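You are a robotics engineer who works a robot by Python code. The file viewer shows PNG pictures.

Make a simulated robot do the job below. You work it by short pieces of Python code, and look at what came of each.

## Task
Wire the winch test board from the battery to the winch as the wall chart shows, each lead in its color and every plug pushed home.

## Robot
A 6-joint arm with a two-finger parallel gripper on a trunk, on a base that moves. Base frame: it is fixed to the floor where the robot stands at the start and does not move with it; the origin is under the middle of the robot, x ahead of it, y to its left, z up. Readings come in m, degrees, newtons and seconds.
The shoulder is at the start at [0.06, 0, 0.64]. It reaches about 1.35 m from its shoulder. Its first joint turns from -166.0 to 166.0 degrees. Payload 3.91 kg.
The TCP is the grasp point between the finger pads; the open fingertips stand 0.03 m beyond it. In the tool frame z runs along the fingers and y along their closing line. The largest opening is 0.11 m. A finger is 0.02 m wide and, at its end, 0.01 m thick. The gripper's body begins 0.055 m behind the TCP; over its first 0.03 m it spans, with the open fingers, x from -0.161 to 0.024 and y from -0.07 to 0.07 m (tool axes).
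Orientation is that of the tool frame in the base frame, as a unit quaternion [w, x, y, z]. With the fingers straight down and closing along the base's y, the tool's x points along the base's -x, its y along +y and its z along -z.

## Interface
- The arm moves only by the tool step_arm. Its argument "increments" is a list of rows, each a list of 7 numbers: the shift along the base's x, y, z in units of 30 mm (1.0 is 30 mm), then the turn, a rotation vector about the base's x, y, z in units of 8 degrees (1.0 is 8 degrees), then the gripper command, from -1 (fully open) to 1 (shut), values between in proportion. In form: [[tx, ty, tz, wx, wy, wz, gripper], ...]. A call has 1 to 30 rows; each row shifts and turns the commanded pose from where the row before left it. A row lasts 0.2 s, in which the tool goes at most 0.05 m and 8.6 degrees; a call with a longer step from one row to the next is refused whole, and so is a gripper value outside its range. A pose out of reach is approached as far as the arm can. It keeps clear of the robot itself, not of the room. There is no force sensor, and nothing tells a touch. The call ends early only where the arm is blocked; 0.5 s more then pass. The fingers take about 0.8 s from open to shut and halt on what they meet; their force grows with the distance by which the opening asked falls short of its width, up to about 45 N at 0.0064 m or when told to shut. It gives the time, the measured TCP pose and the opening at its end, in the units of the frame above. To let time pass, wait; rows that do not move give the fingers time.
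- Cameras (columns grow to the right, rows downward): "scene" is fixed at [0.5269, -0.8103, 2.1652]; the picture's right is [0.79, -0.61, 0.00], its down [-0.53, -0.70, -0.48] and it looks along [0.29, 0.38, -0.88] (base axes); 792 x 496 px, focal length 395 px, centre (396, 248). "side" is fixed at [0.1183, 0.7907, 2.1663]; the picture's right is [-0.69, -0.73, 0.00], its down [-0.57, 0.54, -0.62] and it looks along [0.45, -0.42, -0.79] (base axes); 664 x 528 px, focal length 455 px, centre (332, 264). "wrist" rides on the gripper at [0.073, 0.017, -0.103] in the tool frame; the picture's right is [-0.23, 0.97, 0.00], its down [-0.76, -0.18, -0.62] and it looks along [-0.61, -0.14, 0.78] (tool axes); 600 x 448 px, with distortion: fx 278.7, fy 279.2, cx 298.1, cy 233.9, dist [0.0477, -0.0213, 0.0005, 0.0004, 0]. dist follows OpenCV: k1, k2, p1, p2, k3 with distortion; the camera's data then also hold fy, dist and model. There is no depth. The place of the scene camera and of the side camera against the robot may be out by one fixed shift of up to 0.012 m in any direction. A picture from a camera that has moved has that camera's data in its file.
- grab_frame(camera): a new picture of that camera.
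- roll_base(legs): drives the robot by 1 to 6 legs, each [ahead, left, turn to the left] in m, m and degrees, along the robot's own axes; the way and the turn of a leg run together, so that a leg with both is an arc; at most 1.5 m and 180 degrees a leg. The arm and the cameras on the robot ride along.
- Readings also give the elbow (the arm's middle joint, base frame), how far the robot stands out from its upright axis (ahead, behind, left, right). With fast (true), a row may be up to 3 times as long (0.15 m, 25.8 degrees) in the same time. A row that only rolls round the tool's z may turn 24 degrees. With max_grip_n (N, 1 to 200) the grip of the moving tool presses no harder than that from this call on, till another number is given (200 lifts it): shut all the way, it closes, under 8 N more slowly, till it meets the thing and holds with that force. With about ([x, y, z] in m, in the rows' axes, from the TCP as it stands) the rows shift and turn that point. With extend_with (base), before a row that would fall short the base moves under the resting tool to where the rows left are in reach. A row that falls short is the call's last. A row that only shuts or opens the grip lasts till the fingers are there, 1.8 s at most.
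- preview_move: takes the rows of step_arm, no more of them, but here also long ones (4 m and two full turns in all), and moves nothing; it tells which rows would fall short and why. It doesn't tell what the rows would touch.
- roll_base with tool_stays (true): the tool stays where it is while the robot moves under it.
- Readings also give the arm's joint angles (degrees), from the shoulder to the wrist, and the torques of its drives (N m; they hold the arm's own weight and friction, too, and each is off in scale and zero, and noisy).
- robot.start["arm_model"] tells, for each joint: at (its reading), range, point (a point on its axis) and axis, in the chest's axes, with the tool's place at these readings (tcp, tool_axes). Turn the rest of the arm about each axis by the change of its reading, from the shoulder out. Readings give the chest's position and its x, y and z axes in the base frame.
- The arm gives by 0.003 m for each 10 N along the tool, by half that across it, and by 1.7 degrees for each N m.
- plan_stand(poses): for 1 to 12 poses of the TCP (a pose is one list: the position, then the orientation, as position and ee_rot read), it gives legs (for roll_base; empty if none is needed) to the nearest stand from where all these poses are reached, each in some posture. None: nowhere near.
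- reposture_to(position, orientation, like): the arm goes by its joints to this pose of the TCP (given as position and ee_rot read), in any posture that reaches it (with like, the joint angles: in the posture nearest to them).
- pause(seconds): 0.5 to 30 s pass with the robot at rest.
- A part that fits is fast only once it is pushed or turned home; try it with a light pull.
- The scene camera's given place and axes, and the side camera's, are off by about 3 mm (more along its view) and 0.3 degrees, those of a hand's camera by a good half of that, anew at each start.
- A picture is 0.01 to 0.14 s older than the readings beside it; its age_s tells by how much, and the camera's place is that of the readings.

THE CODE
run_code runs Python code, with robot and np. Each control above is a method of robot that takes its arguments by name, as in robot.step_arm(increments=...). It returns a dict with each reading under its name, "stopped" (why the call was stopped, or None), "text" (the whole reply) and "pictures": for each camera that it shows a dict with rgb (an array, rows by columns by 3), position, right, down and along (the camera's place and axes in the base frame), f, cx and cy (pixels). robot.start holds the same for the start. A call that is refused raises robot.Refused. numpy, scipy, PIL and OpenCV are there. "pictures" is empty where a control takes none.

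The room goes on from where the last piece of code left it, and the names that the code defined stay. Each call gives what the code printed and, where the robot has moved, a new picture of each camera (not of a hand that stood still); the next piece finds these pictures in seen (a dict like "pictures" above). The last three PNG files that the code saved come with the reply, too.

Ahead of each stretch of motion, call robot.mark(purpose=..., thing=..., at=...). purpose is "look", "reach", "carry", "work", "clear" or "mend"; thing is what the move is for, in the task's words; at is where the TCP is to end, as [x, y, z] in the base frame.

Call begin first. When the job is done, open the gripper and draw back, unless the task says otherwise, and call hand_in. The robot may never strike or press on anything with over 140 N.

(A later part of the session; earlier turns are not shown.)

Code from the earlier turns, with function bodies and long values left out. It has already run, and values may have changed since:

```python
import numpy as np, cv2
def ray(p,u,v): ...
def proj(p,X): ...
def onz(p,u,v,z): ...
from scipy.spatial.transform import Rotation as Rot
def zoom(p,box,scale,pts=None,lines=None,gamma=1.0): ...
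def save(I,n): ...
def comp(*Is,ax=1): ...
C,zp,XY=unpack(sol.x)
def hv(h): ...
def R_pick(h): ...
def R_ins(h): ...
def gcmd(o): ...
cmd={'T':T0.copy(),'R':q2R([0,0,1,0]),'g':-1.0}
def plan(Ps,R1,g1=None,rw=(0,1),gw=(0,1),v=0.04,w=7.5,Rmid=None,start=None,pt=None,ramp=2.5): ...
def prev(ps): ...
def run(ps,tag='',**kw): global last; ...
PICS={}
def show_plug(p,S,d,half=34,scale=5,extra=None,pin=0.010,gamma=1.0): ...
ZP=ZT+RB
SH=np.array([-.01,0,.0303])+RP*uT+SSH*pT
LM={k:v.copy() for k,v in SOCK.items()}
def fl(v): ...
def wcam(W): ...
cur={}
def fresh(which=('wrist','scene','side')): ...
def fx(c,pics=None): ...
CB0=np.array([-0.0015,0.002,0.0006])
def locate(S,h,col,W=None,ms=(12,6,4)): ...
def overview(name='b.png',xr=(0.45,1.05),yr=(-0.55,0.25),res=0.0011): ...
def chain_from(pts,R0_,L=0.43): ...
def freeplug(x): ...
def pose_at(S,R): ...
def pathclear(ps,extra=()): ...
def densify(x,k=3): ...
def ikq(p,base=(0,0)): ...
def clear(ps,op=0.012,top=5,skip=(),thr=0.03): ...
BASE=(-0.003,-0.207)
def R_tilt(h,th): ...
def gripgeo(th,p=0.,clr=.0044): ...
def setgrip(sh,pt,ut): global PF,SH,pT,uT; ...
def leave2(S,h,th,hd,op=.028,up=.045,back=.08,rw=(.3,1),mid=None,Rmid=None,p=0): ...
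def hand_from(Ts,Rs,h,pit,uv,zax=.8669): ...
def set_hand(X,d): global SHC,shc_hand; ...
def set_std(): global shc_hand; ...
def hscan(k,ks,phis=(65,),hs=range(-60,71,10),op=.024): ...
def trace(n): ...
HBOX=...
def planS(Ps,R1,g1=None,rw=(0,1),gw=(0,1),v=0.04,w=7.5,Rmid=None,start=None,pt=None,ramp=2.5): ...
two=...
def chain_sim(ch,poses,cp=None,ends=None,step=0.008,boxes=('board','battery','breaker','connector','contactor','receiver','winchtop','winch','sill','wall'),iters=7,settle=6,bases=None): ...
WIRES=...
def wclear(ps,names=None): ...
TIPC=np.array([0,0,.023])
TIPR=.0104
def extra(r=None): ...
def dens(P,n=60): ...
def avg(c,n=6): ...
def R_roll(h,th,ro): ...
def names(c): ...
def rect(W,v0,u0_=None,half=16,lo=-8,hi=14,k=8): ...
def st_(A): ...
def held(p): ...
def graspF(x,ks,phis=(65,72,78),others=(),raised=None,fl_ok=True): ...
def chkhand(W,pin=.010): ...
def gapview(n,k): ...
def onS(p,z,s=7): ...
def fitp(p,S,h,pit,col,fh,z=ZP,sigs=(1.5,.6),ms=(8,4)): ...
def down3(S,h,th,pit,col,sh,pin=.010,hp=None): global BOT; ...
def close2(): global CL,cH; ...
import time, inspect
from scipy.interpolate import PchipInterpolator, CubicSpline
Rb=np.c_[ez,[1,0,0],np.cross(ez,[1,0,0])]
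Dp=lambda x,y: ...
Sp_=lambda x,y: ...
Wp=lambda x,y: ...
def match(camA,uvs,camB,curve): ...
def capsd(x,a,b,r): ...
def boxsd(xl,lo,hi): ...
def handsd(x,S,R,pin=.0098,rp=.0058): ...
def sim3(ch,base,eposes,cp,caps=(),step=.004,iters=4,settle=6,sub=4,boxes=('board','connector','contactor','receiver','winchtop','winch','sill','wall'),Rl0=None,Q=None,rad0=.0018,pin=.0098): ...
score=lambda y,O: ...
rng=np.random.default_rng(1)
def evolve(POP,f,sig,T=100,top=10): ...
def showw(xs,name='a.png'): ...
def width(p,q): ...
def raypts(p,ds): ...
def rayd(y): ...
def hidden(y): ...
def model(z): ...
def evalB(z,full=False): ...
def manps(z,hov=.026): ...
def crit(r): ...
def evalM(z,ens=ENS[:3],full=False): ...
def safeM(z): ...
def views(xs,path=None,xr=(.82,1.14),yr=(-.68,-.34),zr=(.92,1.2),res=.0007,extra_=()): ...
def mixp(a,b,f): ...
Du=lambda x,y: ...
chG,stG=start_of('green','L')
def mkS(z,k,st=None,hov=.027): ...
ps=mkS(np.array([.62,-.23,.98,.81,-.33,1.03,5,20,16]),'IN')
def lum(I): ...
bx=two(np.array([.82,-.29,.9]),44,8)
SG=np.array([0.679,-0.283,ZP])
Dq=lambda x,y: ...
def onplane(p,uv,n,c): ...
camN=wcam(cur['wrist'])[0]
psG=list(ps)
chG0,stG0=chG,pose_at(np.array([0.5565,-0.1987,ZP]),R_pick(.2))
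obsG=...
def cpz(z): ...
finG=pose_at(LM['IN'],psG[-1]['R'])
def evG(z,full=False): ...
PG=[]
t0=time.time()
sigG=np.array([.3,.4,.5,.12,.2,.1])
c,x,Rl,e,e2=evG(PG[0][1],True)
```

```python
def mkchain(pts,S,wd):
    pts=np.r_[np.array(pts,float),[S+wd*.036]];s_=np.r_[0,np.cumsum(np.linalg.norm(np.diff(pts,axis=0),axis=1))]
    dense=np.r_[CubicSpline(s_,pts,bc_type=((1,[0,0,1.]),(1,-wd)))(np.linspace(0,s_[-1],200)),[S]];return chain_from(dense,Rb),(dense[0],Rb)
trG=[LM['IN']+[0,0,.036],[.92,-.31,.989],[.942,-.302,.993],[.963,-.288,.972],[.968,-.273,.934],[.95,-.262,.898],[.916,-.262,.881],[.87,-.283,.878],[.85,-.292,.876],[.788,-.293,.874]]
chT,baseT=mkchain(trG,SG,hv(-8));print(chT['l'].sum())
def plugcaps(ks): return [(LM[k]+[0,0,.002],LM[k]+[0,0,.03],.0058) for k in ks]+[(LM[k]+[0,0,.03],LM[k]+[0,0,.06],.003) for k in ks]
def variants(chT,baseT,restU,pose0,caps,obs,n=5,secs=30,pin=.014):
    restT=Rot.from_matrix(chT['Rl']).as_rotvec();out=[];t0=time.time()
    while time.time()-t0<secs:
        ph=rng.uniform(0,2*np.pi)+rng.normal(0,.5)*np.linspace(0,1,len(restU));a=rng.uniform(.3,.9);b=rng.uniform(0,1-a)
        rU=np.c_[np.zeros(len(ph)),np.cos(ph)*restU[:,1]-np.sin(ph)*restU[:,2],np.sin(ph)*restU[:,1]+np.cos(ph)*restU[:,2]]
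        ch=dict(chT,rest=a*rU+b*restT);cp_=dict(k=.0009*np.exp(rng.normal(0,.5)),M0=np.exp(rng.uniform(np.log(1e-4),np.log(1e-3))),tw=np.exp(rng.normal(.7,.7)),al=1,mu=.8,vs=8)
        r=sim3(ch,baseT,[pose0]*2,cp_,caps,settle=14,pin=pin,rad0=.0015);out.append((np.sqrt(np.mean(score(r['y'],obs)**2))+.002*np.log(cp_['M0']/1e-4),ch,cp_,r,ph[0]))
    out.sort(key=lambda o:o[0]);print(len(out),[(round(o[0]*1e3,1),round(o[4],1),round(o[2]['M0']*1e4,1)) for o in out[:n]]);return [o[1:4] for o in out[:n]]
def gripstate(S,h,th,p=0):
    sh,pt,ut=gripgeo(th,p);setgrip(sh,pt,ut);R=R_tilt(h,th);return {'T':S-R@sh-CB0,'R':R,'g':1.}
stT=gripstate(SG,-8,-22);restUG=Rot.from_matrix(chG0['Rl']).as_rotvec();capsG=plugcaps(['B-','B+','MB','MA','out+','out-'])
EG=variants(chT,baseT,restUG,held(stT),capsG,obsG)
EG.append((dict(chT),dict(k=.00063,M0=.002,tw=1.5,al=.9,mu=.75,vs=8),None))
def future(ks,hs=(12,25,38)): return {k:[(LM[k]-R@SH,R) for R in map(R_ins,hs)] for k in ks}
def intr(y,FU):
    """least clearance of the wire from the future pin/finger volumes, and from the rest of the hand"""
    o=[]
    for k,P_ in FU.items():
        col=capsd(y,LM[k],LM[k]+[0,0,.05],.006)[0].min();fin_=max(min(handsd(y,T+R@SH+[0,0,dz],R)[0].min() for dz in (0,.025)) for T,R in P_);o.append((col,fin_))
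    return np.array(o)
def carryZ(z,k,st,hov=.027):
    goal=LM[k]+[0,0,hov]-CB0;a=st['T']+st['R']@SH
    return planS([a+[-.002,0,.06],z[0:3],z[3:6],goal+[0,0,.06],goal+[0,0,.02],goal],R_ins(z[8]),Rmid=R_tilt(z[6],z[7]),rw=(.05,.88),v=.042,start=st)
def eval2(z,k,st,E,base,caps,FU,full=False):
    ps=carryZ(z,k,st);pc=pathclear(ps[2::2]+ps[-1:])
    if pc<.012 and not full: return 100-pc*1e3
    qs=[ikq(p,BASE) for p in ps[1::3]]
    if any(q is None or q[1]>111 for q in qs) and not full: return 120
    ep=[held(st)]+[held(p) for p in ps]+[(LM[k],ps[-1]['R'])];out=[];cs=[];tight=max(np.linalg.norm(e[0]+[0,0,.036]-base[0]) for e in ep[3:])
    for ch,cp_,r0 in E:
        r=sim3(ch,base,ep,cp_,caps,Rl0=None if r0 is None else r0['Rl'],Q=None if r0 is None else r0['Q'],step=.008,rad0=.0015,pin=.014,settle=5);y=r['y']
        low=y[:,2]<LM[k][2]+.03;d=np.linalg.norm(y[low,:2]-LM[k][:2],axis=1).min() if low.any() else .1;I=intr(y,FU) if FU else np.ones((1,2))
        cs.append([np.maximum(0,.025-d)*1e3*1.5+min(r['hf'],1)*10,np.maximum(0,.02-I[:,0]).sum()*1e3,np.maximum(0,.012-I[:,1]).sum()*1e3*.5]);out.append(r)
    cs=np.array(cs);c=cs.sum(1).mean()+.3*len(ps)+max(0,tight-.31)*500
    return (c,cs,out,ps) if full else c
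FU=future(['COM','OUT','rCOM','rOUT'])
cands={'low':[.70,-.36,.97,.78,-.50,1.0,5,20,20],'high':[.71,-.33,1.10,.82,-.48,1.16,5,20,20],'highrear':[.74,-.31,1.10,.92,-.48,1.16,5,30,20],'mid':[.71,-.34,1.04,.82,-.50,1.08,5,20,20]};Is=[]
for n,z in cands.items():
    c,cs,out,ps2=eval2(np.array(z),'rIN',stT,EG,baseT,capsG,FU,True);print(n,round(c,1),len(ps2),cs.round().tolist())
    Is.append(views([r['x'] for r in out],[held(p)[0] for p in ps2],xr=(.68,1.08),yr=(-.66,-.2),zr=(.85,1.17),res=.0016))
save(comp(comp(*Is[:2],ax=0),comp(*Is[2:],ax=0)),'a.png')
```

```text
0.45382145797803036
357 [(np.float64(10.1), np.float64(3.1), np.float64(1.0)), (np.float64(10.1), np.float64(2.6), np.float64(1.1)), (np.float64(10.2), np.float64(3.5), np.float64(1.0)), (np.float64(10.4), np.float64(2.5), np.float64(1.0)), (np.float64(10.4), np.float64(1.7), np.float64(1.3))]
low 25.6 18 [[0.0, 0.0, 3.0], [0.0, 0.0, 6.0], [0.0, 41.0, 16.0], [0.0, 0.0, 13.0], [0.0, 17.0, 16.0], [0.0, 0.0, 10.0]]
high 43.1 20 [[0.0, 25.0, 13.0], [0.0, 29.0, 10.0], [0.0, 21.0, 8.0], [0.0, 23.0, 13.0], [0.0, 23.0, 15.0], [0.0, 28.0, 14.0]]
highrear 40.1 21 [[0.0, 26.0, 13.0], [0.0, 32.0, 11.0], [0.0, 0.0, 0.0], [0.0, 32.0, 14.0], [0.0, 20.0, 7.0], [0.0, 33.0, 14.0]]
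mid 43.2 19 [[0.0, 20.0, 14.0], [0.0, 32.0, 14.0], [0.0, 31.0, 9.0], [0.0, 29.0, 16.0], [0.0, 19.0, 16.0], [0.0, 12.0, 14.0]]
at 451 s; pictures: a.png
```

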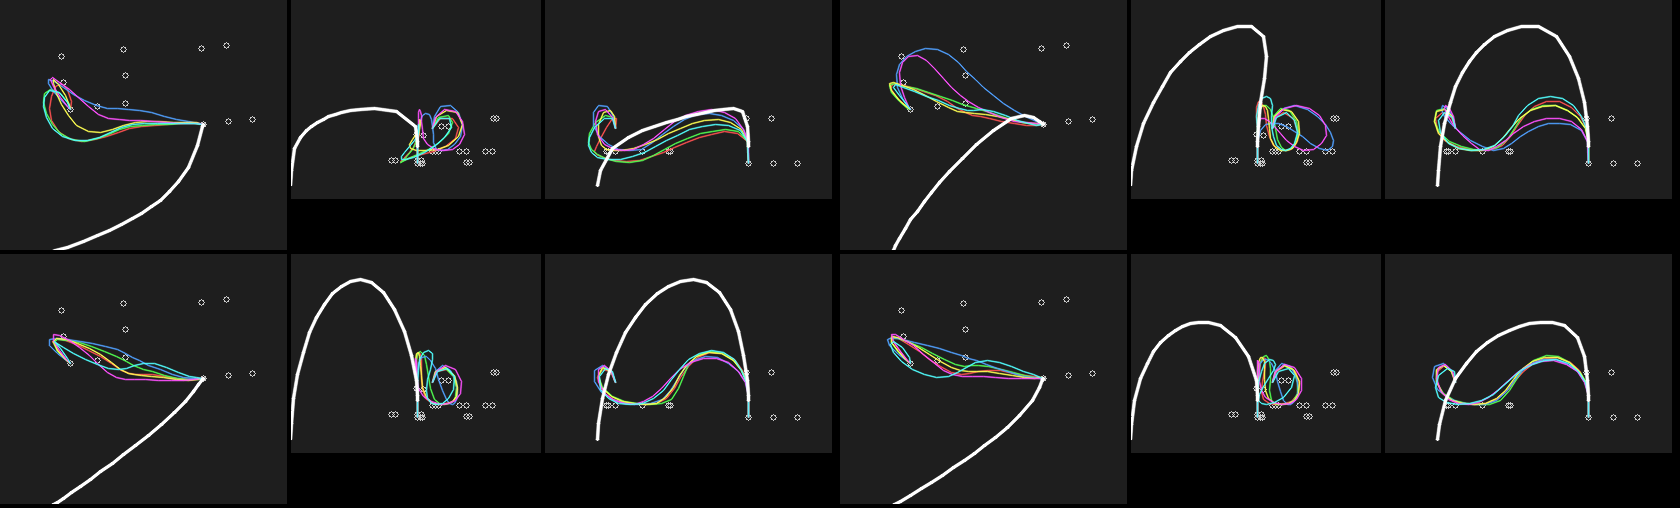

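```python
lo2=np.array([.62,-.50,.92,.66,-.68,.93,-30,-5,10]);hi2=np.array([.82,-.2,1.2,.98,-.35,1.28,45,50,65])
f2=lambda z:eval2(np.clip(z,lo2,hi2),'rIN',stT,EG[:5:2]+EG[5:],baseT,capsG,FU)
P2_=[(f2(np.array(z,float)),np.array(z,float)) for z in list(cands.values())+[[.68,-.38,.93,.74,-.52,.95,5,10,20],[.68,-.38,.93,.74,-.56,.95,15,10,50],[.72,-.33,1.15,.92,-.60,1.26,15,30,40]]];t0=time.time()
while time.time()-t0<110:
    z=rng.uniform(lo2,hi2);P2_.append((f2(z),z))
evolve(P2_,f2,(hi2-lo2)*.12,130,top=8);print(len(P2_))
for c,z in P2_[:8]: print(round(c,1),np.clip(z,lo2,hi2).round(2).tolist())
Is=[]
for i in (0,3):
    c,cs,out,ps2=eval2(np.clip(P2_[i][1],lo2,hi2),'rIN',stT,EG,baseT,capsG,FU,True);print(round(c,1),len(ps2),cs.round().tolist())
    Is.append(views([r['x'] for r in out],[held(p)[0] for p in ps2],xr=(.68,1.08),yr=(-.66,-.2),zr=(.85,1.17),res=.001))
save(comp(*Is,ax=0),'a.png')
```

```text
239
9.7 [0.62, -0.4, 0.96, 0.91, -0.5, 0.93, 14.71, 5.61, 16.77]
9.7 [0.67, -0.47, 0.92, 0.98, -0.5, 0.93, 11.12, 7.84, 10.0]
9.8 [0.62, -0.5, 0.92, 0.98, -0.51, 0.93, 0.98, 18.92, 10.0]
9.8 [0.62, -0.5, 0.92, 0.98, -0.49, 0.93, 6.96, 22.38, 10.0]
9.9 [0.62, -0.5, 0.92, 0.98, -0.47, 0.93, 3.61, 16.62, 10.0]
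9.9 [0.62, -0.39, 0.96, 0.9, -0.51, 0.93, 18.28, 4.08, 17.76]
10.0 [0.64, -0.5, 0.93, 0.98, -0.46, 0.93, 13.7, 8.38, 10.0]
10.1 [0.62, -0.5, 0.92, 0.98, -0.51, 0.93, 12.57, 26.01, 10.0]
9.3 19 [[0.0, 0.0, 0.0], [0.0, 0.0, 3.0], [0.0, 0.0, 6.0], [0.0, 0.0, 3.0], [0.0, 0.0, 3.0], [0.0, 0.0, 7.0]]
9.3 19 [[0.0, 0.0, 0.0], [0.0, 0.0, 2.0], [0.0, 0.0, 6.0], [0.0, 0.0, 3.0], [0.0, 0.0, 4.0], [0.0, 0.0, 7.0]]
at 451 s; pictures: a.png
```

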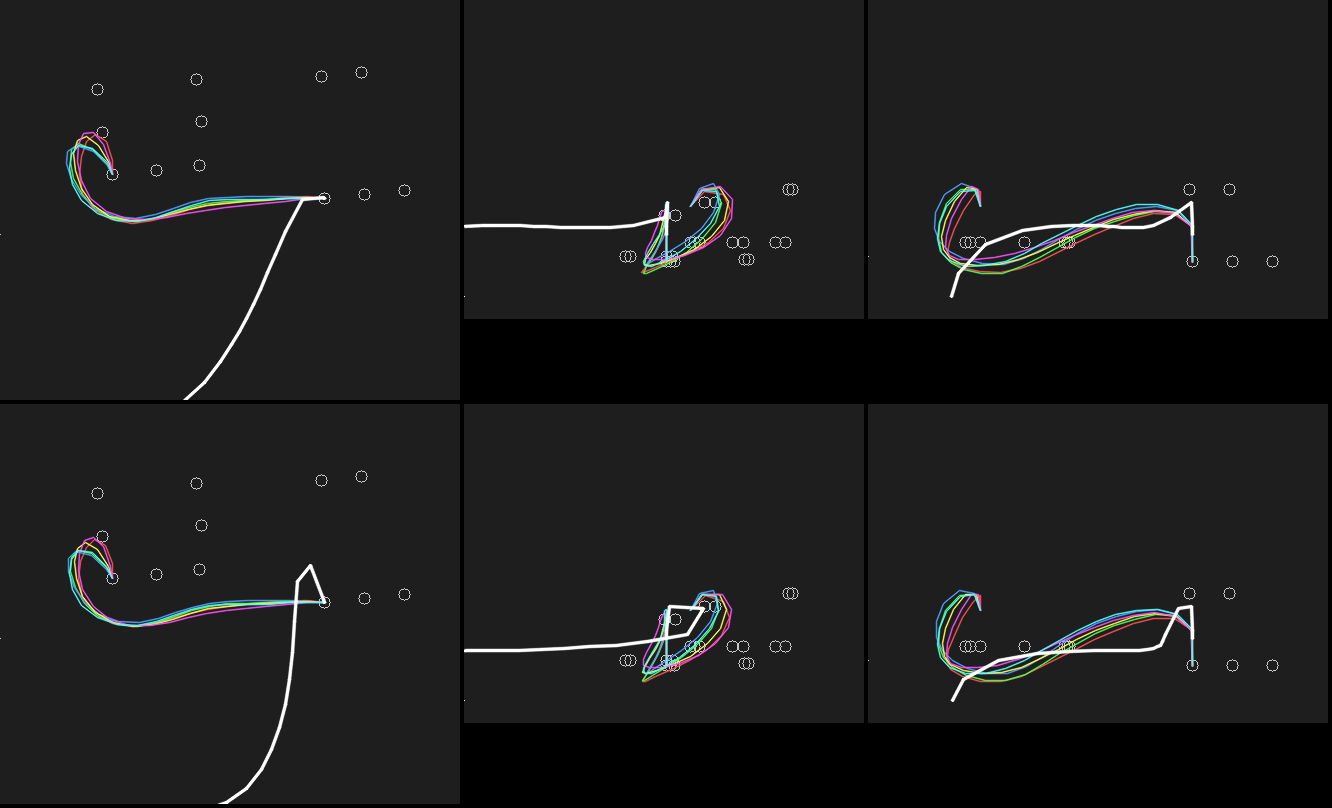

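```python
set_std();WIRES['g']=dens(np.array(trG[:8],float),60)
p0,ps,fin=leave2(SG,-8,-22,16,op=.026,up=.045,back=.07,rw=(.15,1))
print(len(ps),clear(ps,.026,5),wclear(ps),np.array([p['T']+p['R']@SH for p in ps[::2]]).round(3).tolist(),[np.round(ikq(p,BASE)).tolist() for p in ps[::3]])
c=[x for x in clear(ps,.026,8) if x[1]<8 and not(x[0][0]=='fingers' and x[2]<=1)];pv=prev(p0+ps+fin);print(c,pv)
if not c and pv=='every row is in reach':
    robot.mark(purpose='clear',thing='green plug in contactor IN',at=fl(ps[2]['T']));run(p0,'open')
    robot.mark(purpose='reach',thing='green lead, second plug',at=fl(fin[0]['T']));run(ps,'pre');fresh()
    S_,h_,e_,cam_,T_,R_=locate(SG,-8,'green');print(S_,h_,e_);save(show_plug(cam_,S_,hv(h_),50,6,pin=.014),'a.png')
```

```text
17 [(('housing', 'contactor'), 2, 16), (('fingers', 'plug IN'), 4, 0), (('fingers', 'contactor'), 8, 0), (('housing', 'plug IN'), 14, 16)] {'g': (12, 16)} [[0.903, -0.315, 0.934], [0.848, -0.327, 0.955], [0.806, -0.327, 0.966], [0.777, -0.323, 0.969], [0.75, -0.317, 0.969], [0.726, -0.308, 0.965], [0.702, -0.299, 0.956], [0.681, -0.288, 0.934], [0.681, -0.285, 0.908]] [[14.0, 29.0, 1.0], [7.0, 35.0, 1.0], [6.0, 53.0, 1.0], [9.0, 73.0, 1.0], [13.0, 93.0, 1.0], [18.0, 104.0, 1.0]]
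[(('housing', 'contactor'), 2, 16)] every row is in reach
at 451 s; pictures: scene, wrist, side
```

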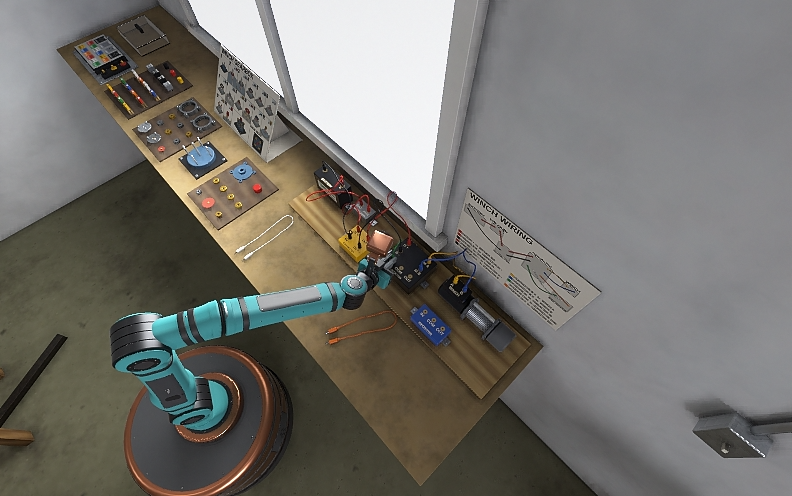

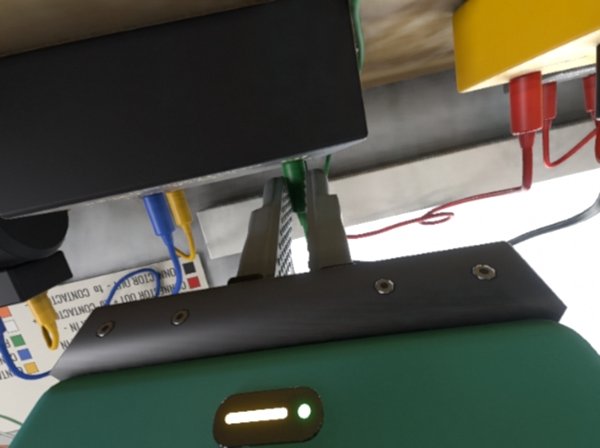

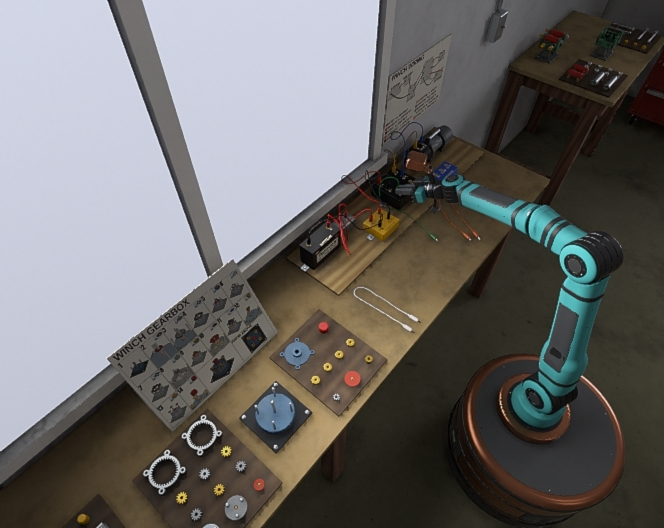

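```python
for h in (-8,0,8,16):
  for th in (-25,-20,-15,-10,-5,0):
    R=R_tilt(h,th);print(h,th,[(a[0][:4]+'/'+a[1],b) for a,b,c in clear([{'T':SG-R@gripgeo(th)[0],'R':R,'g':0}],.028,5) if a!=('fingers','table')])
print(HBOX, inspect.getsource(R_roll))
hscan('rIN',['IN'],(72,76,80),hs=range(-90,91,15))
```

```text
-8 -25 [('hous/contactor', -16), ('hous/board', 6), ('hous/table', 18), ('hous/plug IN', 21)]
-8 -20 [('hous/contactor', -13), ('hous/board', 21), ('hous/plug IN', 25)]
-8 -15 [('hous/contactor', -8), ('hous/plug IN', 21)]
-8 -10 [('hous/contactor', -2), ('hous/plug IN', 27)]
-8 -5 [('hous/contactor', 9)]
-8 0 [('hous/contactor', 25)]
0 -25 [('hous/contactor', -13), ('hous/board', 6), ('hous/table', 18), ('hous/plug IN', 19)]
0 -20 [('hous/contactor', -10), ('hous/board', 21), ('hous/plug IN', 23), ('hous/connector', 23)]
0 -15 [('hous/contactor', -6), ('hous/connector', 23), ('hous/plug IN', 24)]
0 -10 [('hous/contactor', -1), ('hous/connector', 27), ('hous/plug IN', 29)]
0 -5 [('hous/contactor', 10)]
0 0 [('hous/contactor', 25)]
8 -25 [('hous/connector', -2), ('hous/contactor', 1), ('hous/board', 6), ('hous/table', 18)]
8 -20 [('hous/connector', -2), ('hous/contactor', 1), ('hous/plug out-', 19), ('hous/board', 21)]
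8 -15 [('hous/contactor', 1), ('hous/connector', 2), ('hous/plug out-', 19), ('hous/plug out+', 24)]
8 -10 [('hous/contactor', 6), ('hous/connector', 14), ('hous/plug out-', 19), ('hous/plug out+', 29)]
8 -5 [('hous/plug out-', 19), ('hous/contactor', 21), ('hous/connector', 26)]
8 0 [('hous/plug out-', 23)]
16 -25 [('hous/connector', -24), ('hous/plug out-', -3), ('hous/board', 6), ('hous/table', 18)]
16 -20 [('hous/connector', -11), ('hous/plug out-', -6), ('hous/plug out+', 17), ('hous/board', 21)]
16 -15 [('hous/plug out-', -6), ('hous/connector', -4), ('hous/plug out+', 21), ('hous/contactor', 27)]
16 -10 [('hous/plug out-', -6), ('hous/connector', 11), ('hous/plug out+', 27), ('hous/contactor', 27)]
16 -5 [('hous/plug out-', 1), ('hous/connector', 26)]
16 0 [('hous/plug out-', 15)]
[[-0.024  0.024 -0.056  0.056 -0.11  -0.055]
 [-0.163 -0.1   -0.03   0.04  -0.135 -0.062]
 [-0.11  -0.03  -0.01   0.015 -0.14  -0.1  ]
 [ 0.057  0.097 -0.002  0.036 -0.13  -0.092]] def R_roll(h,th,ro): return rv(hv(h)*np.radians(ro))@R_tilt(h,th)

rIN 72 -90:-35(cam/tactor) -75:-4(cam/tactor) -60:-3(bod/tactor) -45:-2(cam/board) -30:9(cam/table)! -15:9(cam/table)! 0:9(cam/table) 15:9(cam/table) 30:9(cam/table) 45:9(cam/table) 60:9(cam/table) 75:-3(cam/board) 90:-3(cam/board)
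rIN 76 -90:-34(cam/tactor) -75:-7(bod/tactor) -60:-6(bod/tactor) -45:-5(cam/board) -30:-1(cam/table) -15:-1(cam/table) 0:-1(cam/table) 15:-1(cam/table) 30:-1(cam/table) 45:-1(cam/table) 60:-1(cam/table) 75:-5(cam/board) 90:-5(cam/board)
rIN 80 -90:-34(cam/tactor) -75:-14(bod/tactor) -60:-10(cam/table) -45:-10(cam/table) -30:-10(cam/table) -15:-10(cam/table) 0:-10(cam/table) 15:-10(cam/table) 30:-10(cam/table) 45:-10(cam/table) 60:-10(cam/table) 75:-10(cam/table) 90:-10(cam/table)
at 451 s; pictures: none, as the robot has not moved
```

```python
for h in (-15,-20,-25,-30,-35,-40):
  for th in (-22,-19):
    R=R_tilt(h,th);print(h,th,[(a[0][:4]+'/'+a[1],b) for a,b,c in clear([{'T':SG-R@gripgeo(th)[0],'R':R,'g':0}],.028,5) if a!=('fingers','table')])
for dx in (.02,.03,.04):
  for h in (-8,-20):
    R=R_tilt(h,-22);print(dx,h,[(a[0][:4]+'/'+a[1],b) for a,b,c in clear([{'T':SG-[dx,0,0]-R@gripgeo(-22)[0],'R':R,'g':0}],.028,5) if a!=('fingers','table')])
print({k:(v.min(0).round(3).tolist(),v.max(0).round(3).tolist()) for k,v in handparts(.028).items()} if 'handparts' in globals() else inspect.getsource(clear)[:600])
pl=[SG+hv(-10)*t for t in(-.014,0,.027)];u,v=proj(C['D'],SG+hv(-10)*.012)[0]
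save(comp(zoom(fx('D'),(u-14,v-14,u+14,v+14),22,None,None,.6),zoom(fx('D'),(u-14,v-14,u+14,v+14),22,pl,[pl],.6)),'a.png')
```

```text
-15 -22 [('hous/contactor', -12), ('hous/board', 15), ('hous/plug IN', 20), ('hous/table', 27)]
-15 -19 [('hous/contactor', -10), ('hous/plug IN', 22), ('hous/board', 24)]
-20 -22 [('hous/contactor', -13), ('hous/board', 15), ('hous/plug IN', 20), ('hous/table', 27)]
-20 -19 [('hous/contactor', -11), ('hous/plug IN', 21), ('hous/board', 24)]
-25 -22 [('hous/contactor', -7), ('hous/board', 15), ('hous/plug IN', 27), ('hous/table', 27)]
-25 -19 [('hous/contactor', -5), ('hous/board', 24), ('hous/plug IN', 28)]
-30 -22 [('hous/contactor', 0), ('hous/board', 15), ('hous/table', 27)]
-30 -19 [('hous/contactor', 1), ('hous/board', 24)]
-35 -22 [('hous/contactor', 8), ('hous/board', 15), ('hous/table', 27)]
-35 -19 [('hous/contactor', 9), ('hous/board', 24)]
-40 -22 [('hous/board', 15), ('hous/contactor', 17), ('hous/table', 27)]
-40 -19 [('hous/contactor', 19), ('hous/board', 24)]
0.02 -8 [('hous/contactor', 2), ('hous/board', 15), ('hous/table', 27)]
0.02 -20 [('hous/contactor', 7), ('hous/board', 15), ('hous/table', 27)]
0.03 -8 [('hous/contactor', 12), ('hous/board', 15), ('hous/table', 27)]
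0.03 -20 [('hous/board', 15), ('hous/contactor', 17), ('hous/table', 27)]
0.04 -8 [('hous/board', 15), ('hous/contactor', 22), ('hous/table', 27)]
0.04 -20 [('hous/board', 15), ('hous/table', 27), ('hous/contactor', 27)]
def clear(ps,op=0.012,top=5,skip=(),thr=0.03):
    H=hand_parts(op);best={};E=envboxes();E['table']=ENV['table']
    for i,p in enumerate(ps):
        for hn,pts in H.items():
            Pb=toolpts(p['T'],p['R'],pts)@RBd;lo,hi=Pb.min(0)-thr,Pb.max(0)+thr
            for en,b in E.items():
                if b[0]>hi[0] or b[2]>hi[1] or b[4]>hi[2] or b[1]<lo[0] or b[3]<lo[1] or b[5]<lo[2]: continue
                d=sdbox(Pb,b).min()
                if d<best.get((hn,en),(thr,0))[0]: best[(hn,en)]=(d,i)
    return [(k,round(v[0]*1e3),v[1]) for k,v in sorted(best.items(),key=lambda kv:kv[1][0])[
at 451 s; pictures: a.png
```

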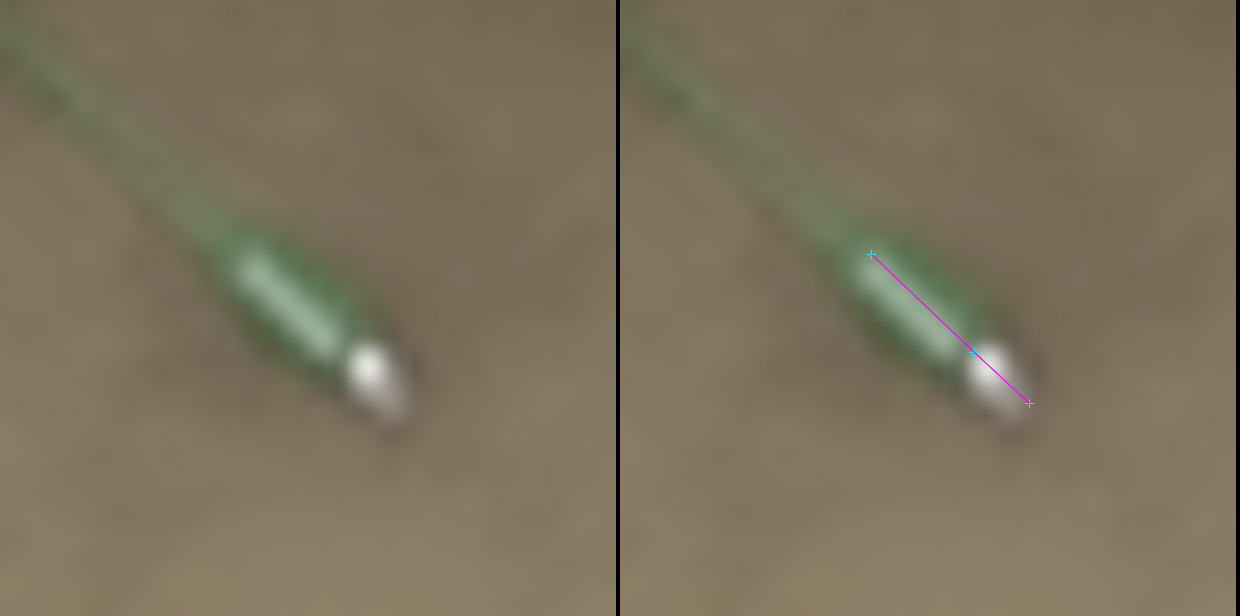

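```python
SG=np.array([0.679,-0.2815,ZP]);hP=-13;hG=-38
Sv=SG+.0145*(hv(hP)-hv(hG))
p0,ps,fin=leave2(Sv,hG,-22,16,op=.026,up=.045,back=.07,rw=(.15,1),Rmid=R_tilt(-8,18))
for i,p in enumerate(ps): p['g']=gcmd(.026+.010*np.clip((i-3)/6,0,1))
fin[0]['g']=ps[-1]['g']
print(len(ps),clear(ps,.026,5),clear(fin,.036,4),wclear(ps),[np.round(ikq(p,BASE)).tolist() for p in ps[::2]+fin])
c=[x for x in clear(ps,.026,8) if x[1]<8 and not(x[0][0]=='fingers' and x[2]<=1)];pv=prev(p0+ps+fin);print(c,pv)
if not c and pv=='every row is in reach':
    robot.mark(purpose='clear',thing='green plug in contactor IN',at=fl(ps[2]['T']));run(p0,'open')
    robot.mark(purpose='reach',thing='green lead, second plug',at=fl(fin[0]['T']));run(ps,'pre');fresh()
    S_,h_,e_,cam_,T_,R_=locate(SG,hP,'green');print(S_,h_,e_);save(show_plug(cam_,S_,hv(h_),50,6,pin=.014),'a.png')
```

```text
18 [(('fingers', 'plug IN'), 4, 0), (('fingers', 'contactor'), 8, 0), (('housing', 'contactor'), 18, 17)] [(('fingers', 'table'), -1, 0), (('housing', 'contactor'), 10, 0), (('housing', 'board'), 15, 0), (('housing', 'table'), 27, 0)] {} [[14.0, 29.0, 1.0], [8.0, 31.0, 1.0], [6.0, 37.0, 1.0], [6.0, 49.0, 1.0], [8.0, 64.0, 1.0], [10.0, 77.0, 1.0], [12.0, 88.0, 1.0], [15.0, 97.0, 1.0], [17.0, 101.0, 1.0], [18.0, 96.0, 1.0]]
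[] every row is in reach
open n 1 t 451.9 err mm [-2.2  0.4 -1.2] deg [ 0.24  0.19 -0.15] open 0.0262 q [14.1, 9.2, 0.0, 103.8, 79.9, 27.7, -92.3] tq [-1.62, -37.82, 1.15, -20.13, 0.65, -0.15, 0.33] 
pre n 18 t 456.1 err mm [-3.3  1.4  0.7] deg [-0.13  0.12 -0.13] open 0.0361 q [10.5, 11.8, 0.0, 91.7, 9.9, 96.1, 26.6] tq [-0.66, -38.24, 1.21, -19.56, 0.23, 0.25, 0.27] 
[ 0.6757 -0.2806  0.866 ] -10.177093285392653 0.24254379331624698
at 456 s; pictures: scene, wrist, side, a.png
```

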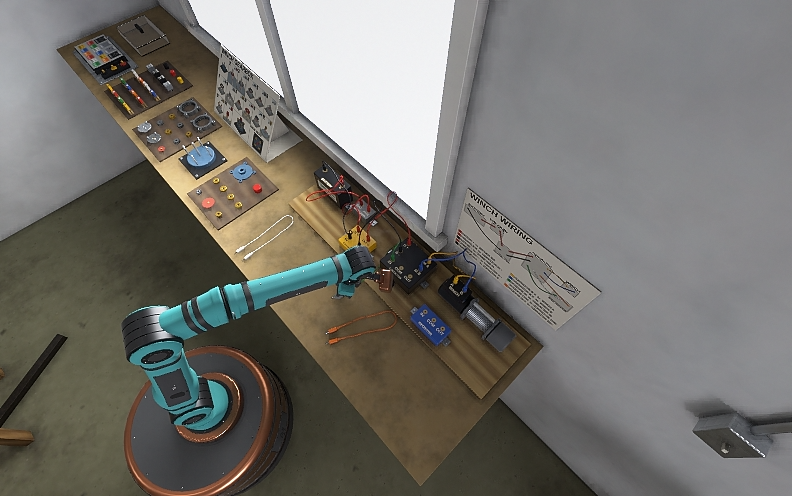

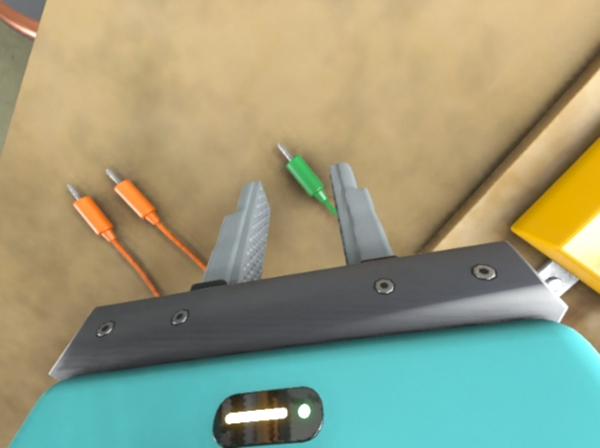

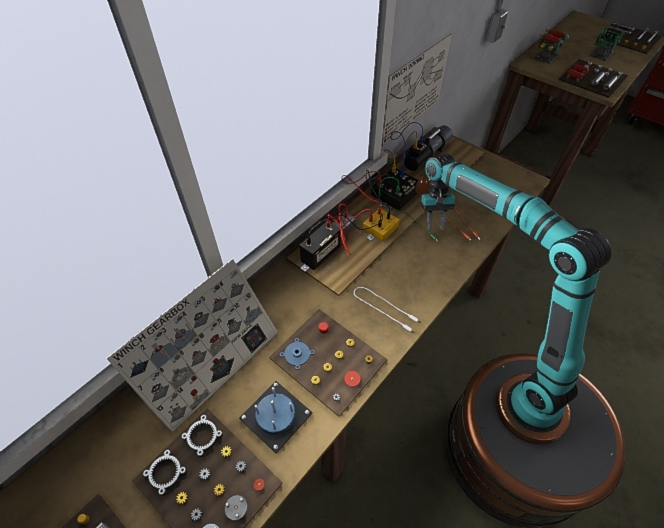

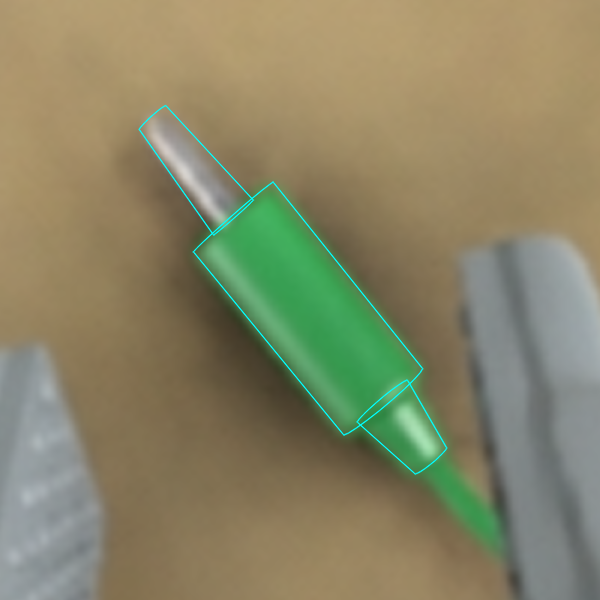

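```python
hG=-35.5;thG=-21.5;shG=gripgeo(thG)[0];Sv=S_+.0145*(hv(h_)-hv(hG))+.0008*hv(hG);Sv[2]=.8648;Rg=R_tilt(hG,thG)
print(clear([{'T':Sv+[0,0,.001]-Rg@shG,'R':Rg,'g':0}],.036,4))
cam,T,R=wcam(cur['wrist']);cb=(T+R@shG)-(cmd['T']+cmd['R']@shG);cb[2]=(cb[2]+CB0[2])/2;goal=Sv-cb;print(cb)
ps=plan([goal+[0,0,.025],goal+[0,0,.012],goal],Rg,v=.016,rw=(0,.55),ramp=2,pt=shG)
r=run(ps,'down');fresh();S2,h2,e,cam,T,R=locate(S_,h_,'green',ms=(8,5,4));Cg=S2+.0145*hv(h2)
print(S2,h2,e,'virtual shoulder in tool',((Cg-.0145*hv(hG)-T)@R*1e3).round(1),'want',(shG*1e3).round(1),'tip z',((T+R@TIPC)[2]-TIPR).round(4),extra())
save(show_plug(cam,S2,hv(h2),50,6,[T+R@shG],pin=.014),'a.png')
```

```text
[(('fingers', 'table'), -1, 0), (('housing', 'contactor'), 8, 0), (('housing', 'board'), 16, 0), (('housing', 'table'), 28, 0)]
[-0.0038  0.0006  0.0005]
down n 5 t 457.4 err mm [-4.6  0.1  3.3] deg [ 0.02  0.41 -0.04] open 0.0362 q [10.0, 12.7, 0.0, 95.1, 9.0, 92.0, 24.0] tq [-0.14, -38.09, 0.86, -17.28, 0.26, -0.08, 0.33] 
[ 0.6747 -0.2801  0.866 ] -10.899528898731532 0.46534394683591374 virtual shoulder in tool [15.1 -0.3 34.7] want [14.   0.  32.1] tip z 0.8608 (array([1.04, 1.64]), -0.14)
at 457 s; pictures: scene, wrist, side, a.png
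```

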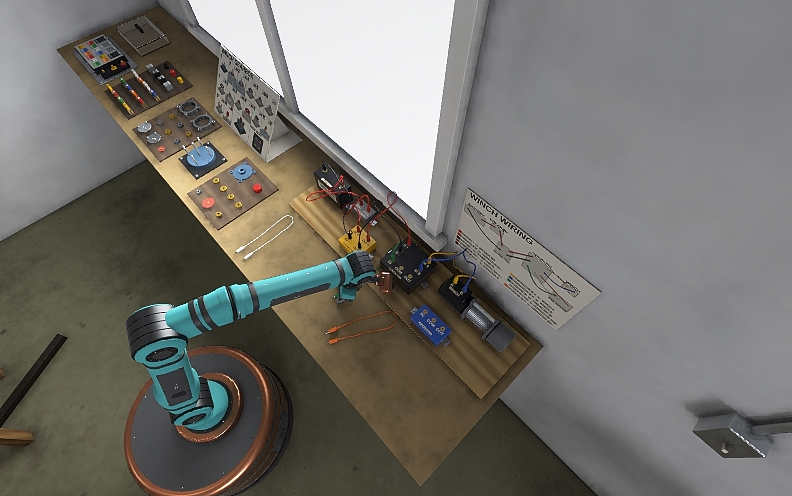

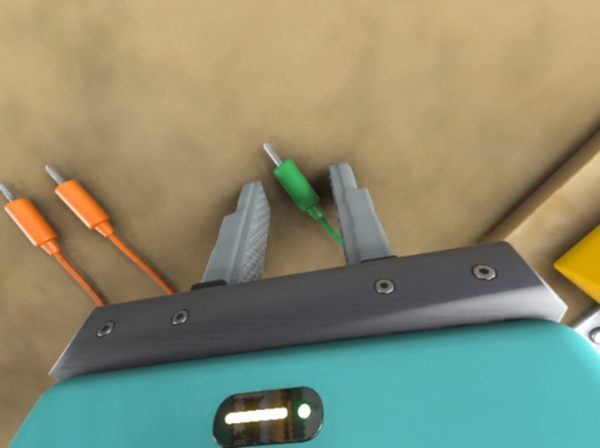

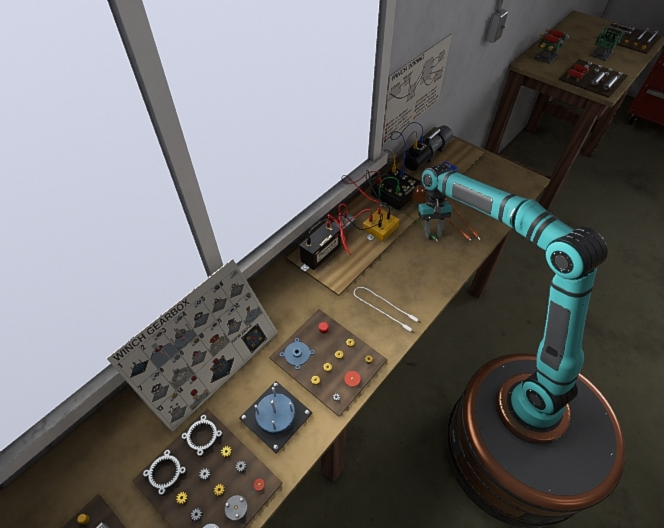

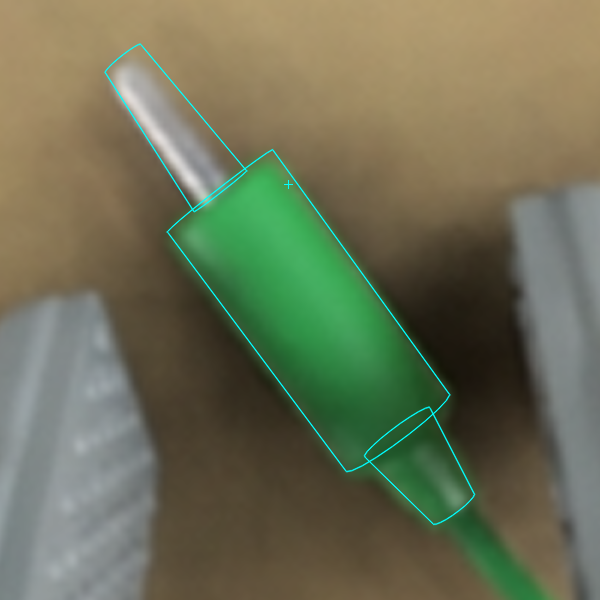

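```python
T0=cmd['T'].copy();ps=[{'T':T0-hv(hG)*s+[0,0,dz],'R':cmd['R'],'g':g} for s,dz,g in [(.002,.0003,gcmd(.028)),(.0025,.0004,gcmd(.020)),(.0025,.0004,gcmd(.013)),(.0025,.0004,1.0)]]
run(ps,'close');fresh();W=avg('wrist',4);cam,T,R=wcam(W);CL=dict(W=W,cam=cam,T=T,R=R)
S3,h3,e,_,_,_=locate(Sv*[1,1,0]+[0,0,ZP],hG,'green',W,ms=(8,5,4));print(S3,h3,e,((S3-T)@R*1e3).round(1),proj(cam,S3),extra())
save(comp(show_plug(cam,S3,hv(h3),44,6,[T+R@shG],pin=.014,gamma=.8),st_(rect(W,proj(cam,S3)[0,1],half=14,lo=-5,hi=9))),'a.png')
```

```text
close n 4 t 458.5 err mm [-1.7 -0.1  2.8] deg [-0.18  0.23 -0.14] open 0.0106 q [9.8, 12.5, 0.0, 95.3, 8.8, 91.8, 24.2] tq [-1.6, -36.74, 1.08, -16.58, 0.56, 0.24, 0.16] 
[ 0.6746 -0.2737  0.866 ] -13.59930965131969 0.6204186925874144 [16.7 -2.  35.1] [[287.1412 156.3004]] (array([2.19, 2.34]), -1.6)
at 459 s; pictures: scene, wrist, side, a.png
```

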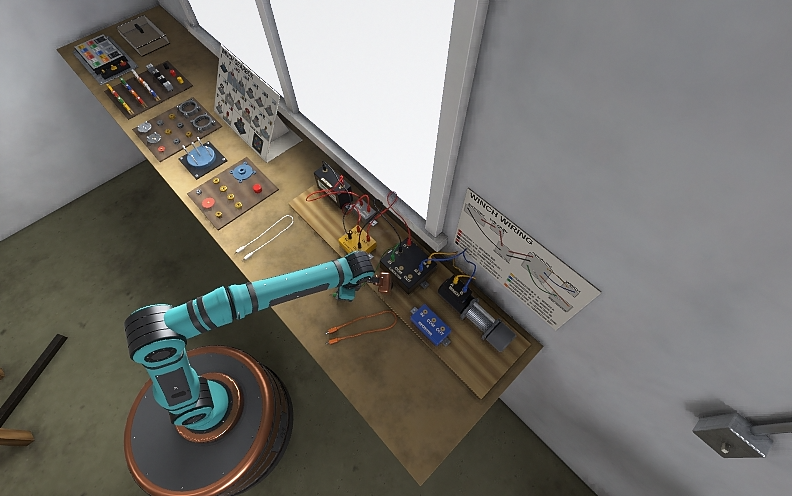

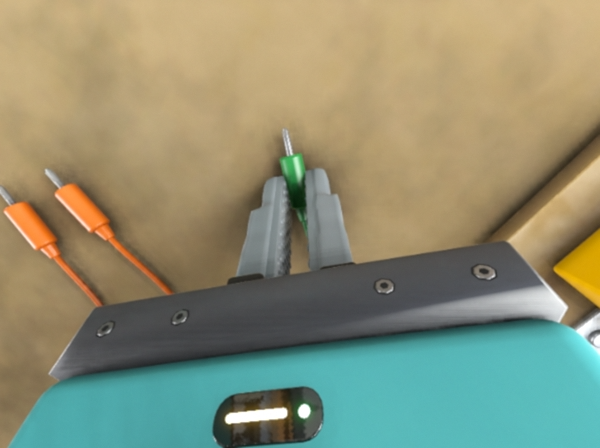

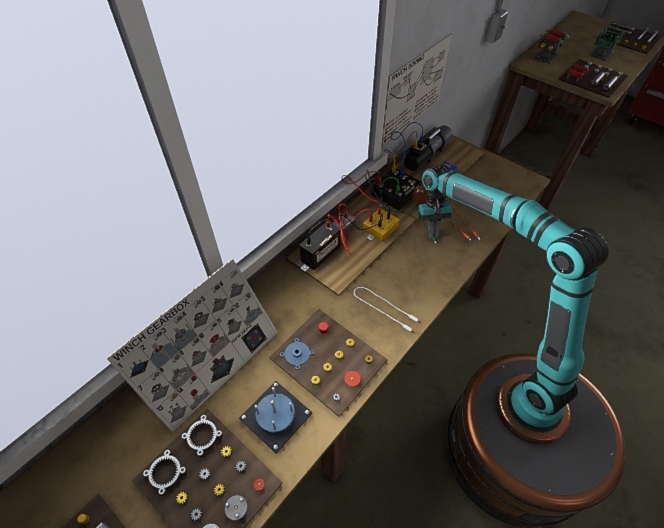

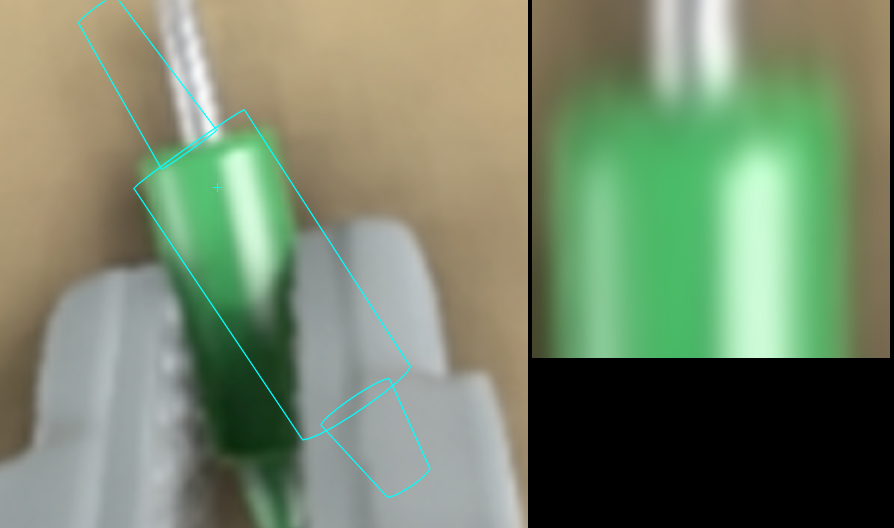

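```python
W=avg('wrist',10);W1=PICS['hover21']['wrist']
A=np.clip(rect(W,155.3,half=16,lo=-31,hi=62,k=8),0,255).astype(np.uint8);B_=np.clip(rect(W1,160.7,half=16,lo=-31,hi=62,k=8),0,255).astype(np.uint8)
def gch(I): g=I[...,1].astype(float)-I[...,0];g=cv2.normalize(g,None,0,255,cv2.NORM_MINMAX).astype(np.uint8);return np.dstack([g]*3)
save(comp(A,lum(A),gch(A),B_,lum(B_),gch(B_)),'a.png')
for w,v0 in ((W,155.3),(W1,160.7)):
    P=rect(w,v0,half=16,lo=-8,hi=10,k=4);g=P[...,1]-P[...,0]
    prof=g[4*12:4*16].mean(0);gr=np.gradient(prof);print('edges',(gr.argmax()/4-16,gr.argmin()/4-16),'collar rows',[round(np.argmax(np.gradient(g[:,int((16+s)*4)-2:int((16+s)*4)+3].mean(1)))/4-8,2) for s in(-9,-7,-5,-3,0,3,5,7,9)])
```

```text
edges (np.float64(-12.5), np.float64(10.25)) collar rows [np.float64(-0.25), np.float64(-0.25), np.float64(0.0), np.float64(0.0), np.float64(-0.25), np.float64(-0.75), np.float64(-0.75), np.float64(-0.75), np.float64(-0.5)]
edges (np.float64(-11.0), np.float64(10.0)) collar rows [np.float64(-0.5), np.float64(-0.5), np.float64(-0.5), np.float64(-0.25), np.float64(-0.25), np.float64(-0.25), np.float64(-0.75), np.float64(-0.25), np.float64(-0.5)]
at 459 s; pictures: a.png
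```

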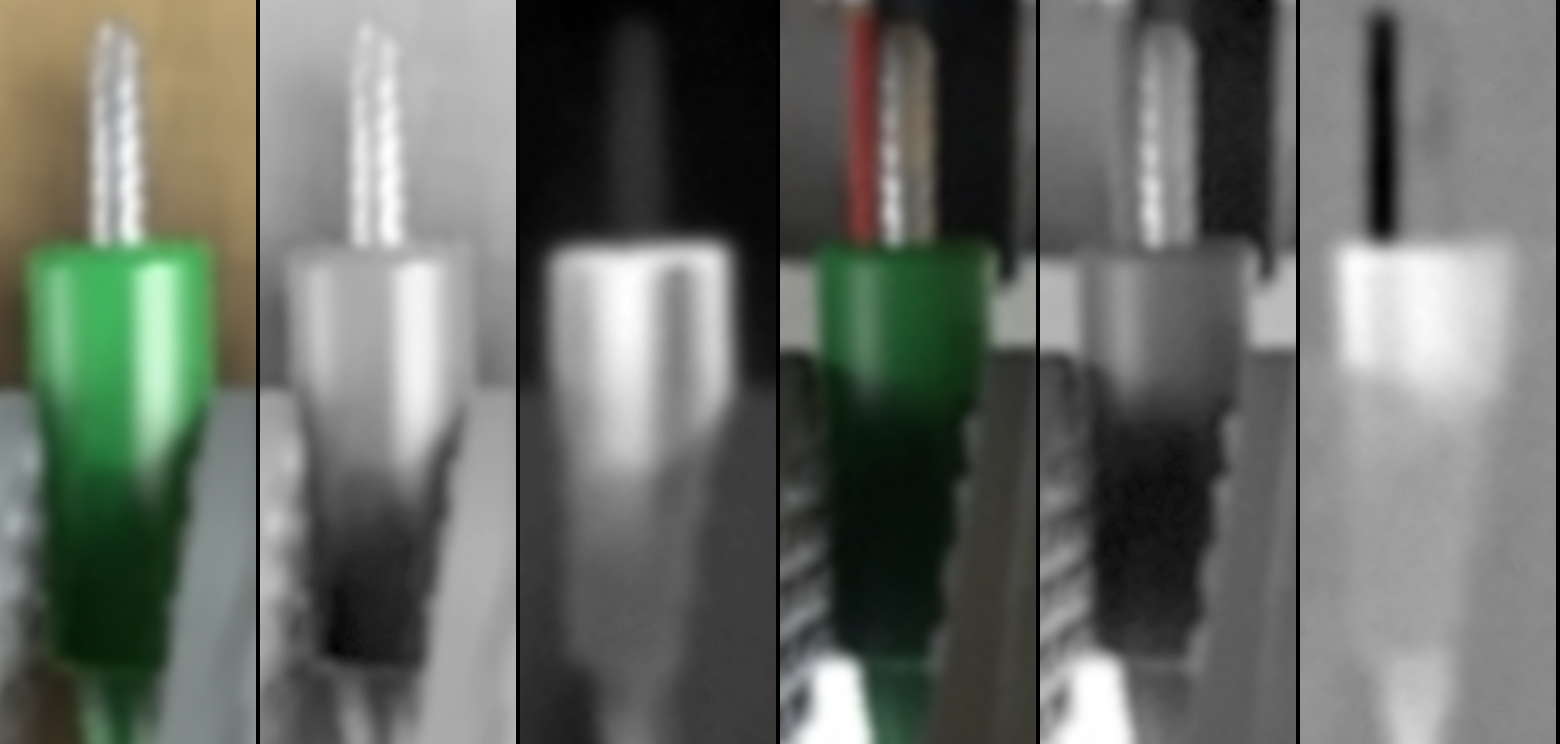

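```python
X,d=hand_from([CL['T'],T],[CL['R'],R],hG,0,(290.2,155.2),zax=.8672);print(X*1e3,np.degrees(np.arctan2(d[0],d[2])));set_hand(X,d);HANDV=153.2
S1=held(cmd)[0];chT,baseT=mkchain(trG[:-1]+[[.788,-.295,.874],[.745,-.297,.866]],S1,hv(hG));EG=variants(chT,baseT,restUG,held(cmd),capsG,obsG[:-1],secs=20);EG.append((dict(chT),dict(k=.00063,M0=.002,tw=1.5,al=.9,mu=.75,vs=8),None))
def carryZ(z,k,st,hov=.027):
    goal=LM[k]+[0,0,hov]-CB0;a=st['T']+st['R']@SH
    return planS([a+[-.012,0,.06],z[0:3],z[3:6],goal+[0,0,.025],goal],R_ins(z[8]),Rmid=R_tilt(z[6],z[7]),rw=(.05,.88),v=.04,start=st)
Is=[]
for z in ([.665,-.37,.955,.82,-.50,.95,-5,15,15],[.67,-.38,.95,.84,-.51,.945,-10,15,12],[.67,-.40,.95,.80,-.52,.945,0,15,25]):
    c,cs,out,ps2=eval2(np.array(z),'rIN',dict(cmd),EG,baseT,capsG,FU,True);print(round(c,1),len(ps2),cs.round().tolist(),clear(ps2[1:],.012,4),[round(ikq(p,BASE)[1]) for p in ps2[::2]])
    print(' orange',[round(min(np.linalg.norm(densify(H,2)[:,None]-trace('orange')[None],axis=2).min() for H in r['hist'])*1e3) for r in out])
    Is.append(views([r['x'] for r in out],[held(p)[0] for p in ps2],xr=(.64,1.04),yr=(-.62,-.2),zr=(.85,1.05),res=.0014,extra_=[trace('orange')]))
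save(comp(*Is,ax=0),'a.png')
```

```text
[17.3528 -0.098  34.066 ] 68.42097657276733
282 [(np.float64(5.5), np.float64(3.6), np.float64(1.1)), (np.float64(6.3), np.float64(3.2), np.float64(1.2)), (np.float64(6.4), np.float64(3.3), np.float64(1.4)), (np.float64(6.4), np.float64(3.0), np.float64(1.3)), (np.float64(6.5), np.float64(3.2), np.float64(1.1))]
7.9 20 [[0.0, 0.0, 2.0], [0.0, 0.0, 1.0], [0.0, 0.0, 2.0], [0.0, 0.0, 3.0], [0.0, 0.0, 0.0], [0.0, 0.0, 2.0]] [(('housing', 'contactor'), 12, 0), (('fingers', 'table'), 27, 0)] [97, 99, 92, 82, 71, 58, 48, 42, 44, 44]
 orange [96, 96, 96, 96, 96, 96]
7.4 19 [[0.0, 0.0, 2.0], [0.0, 0.0, 1.0], [0.0, 0.0, 2.0], [0.0, 0.0, 3.0], [0.0, 0.0, 0.0], [0.0, 0.0, 2.0]] [(('housing', 'contactor'), 12, 0), (('fingers', 'table'), 28, 0)] [97, 99, 90, 79, 66, 52, 42, 38, 41, 40]
 orange [91, 91, 91, 91, 91, 91]
8.2 20 [[0.0, 0.0, 3.0], [0.0, 0.0, 1.0], [0.0, 0.0, 3.0], [0.0, 0.0, 3.0], [0.0, 0.0, 0.0], [0.0, 0.0, 3.0]] [(('housing', 'contactor'), 12, 0), (('fingers', 'table'), 27, 0)] [97, 99, 92, 82, 72, 61, 54, 52, 56, 55]
 orange [88, 88, 88, 88, 88, 88]
at 459 s; pictures: a.png
```

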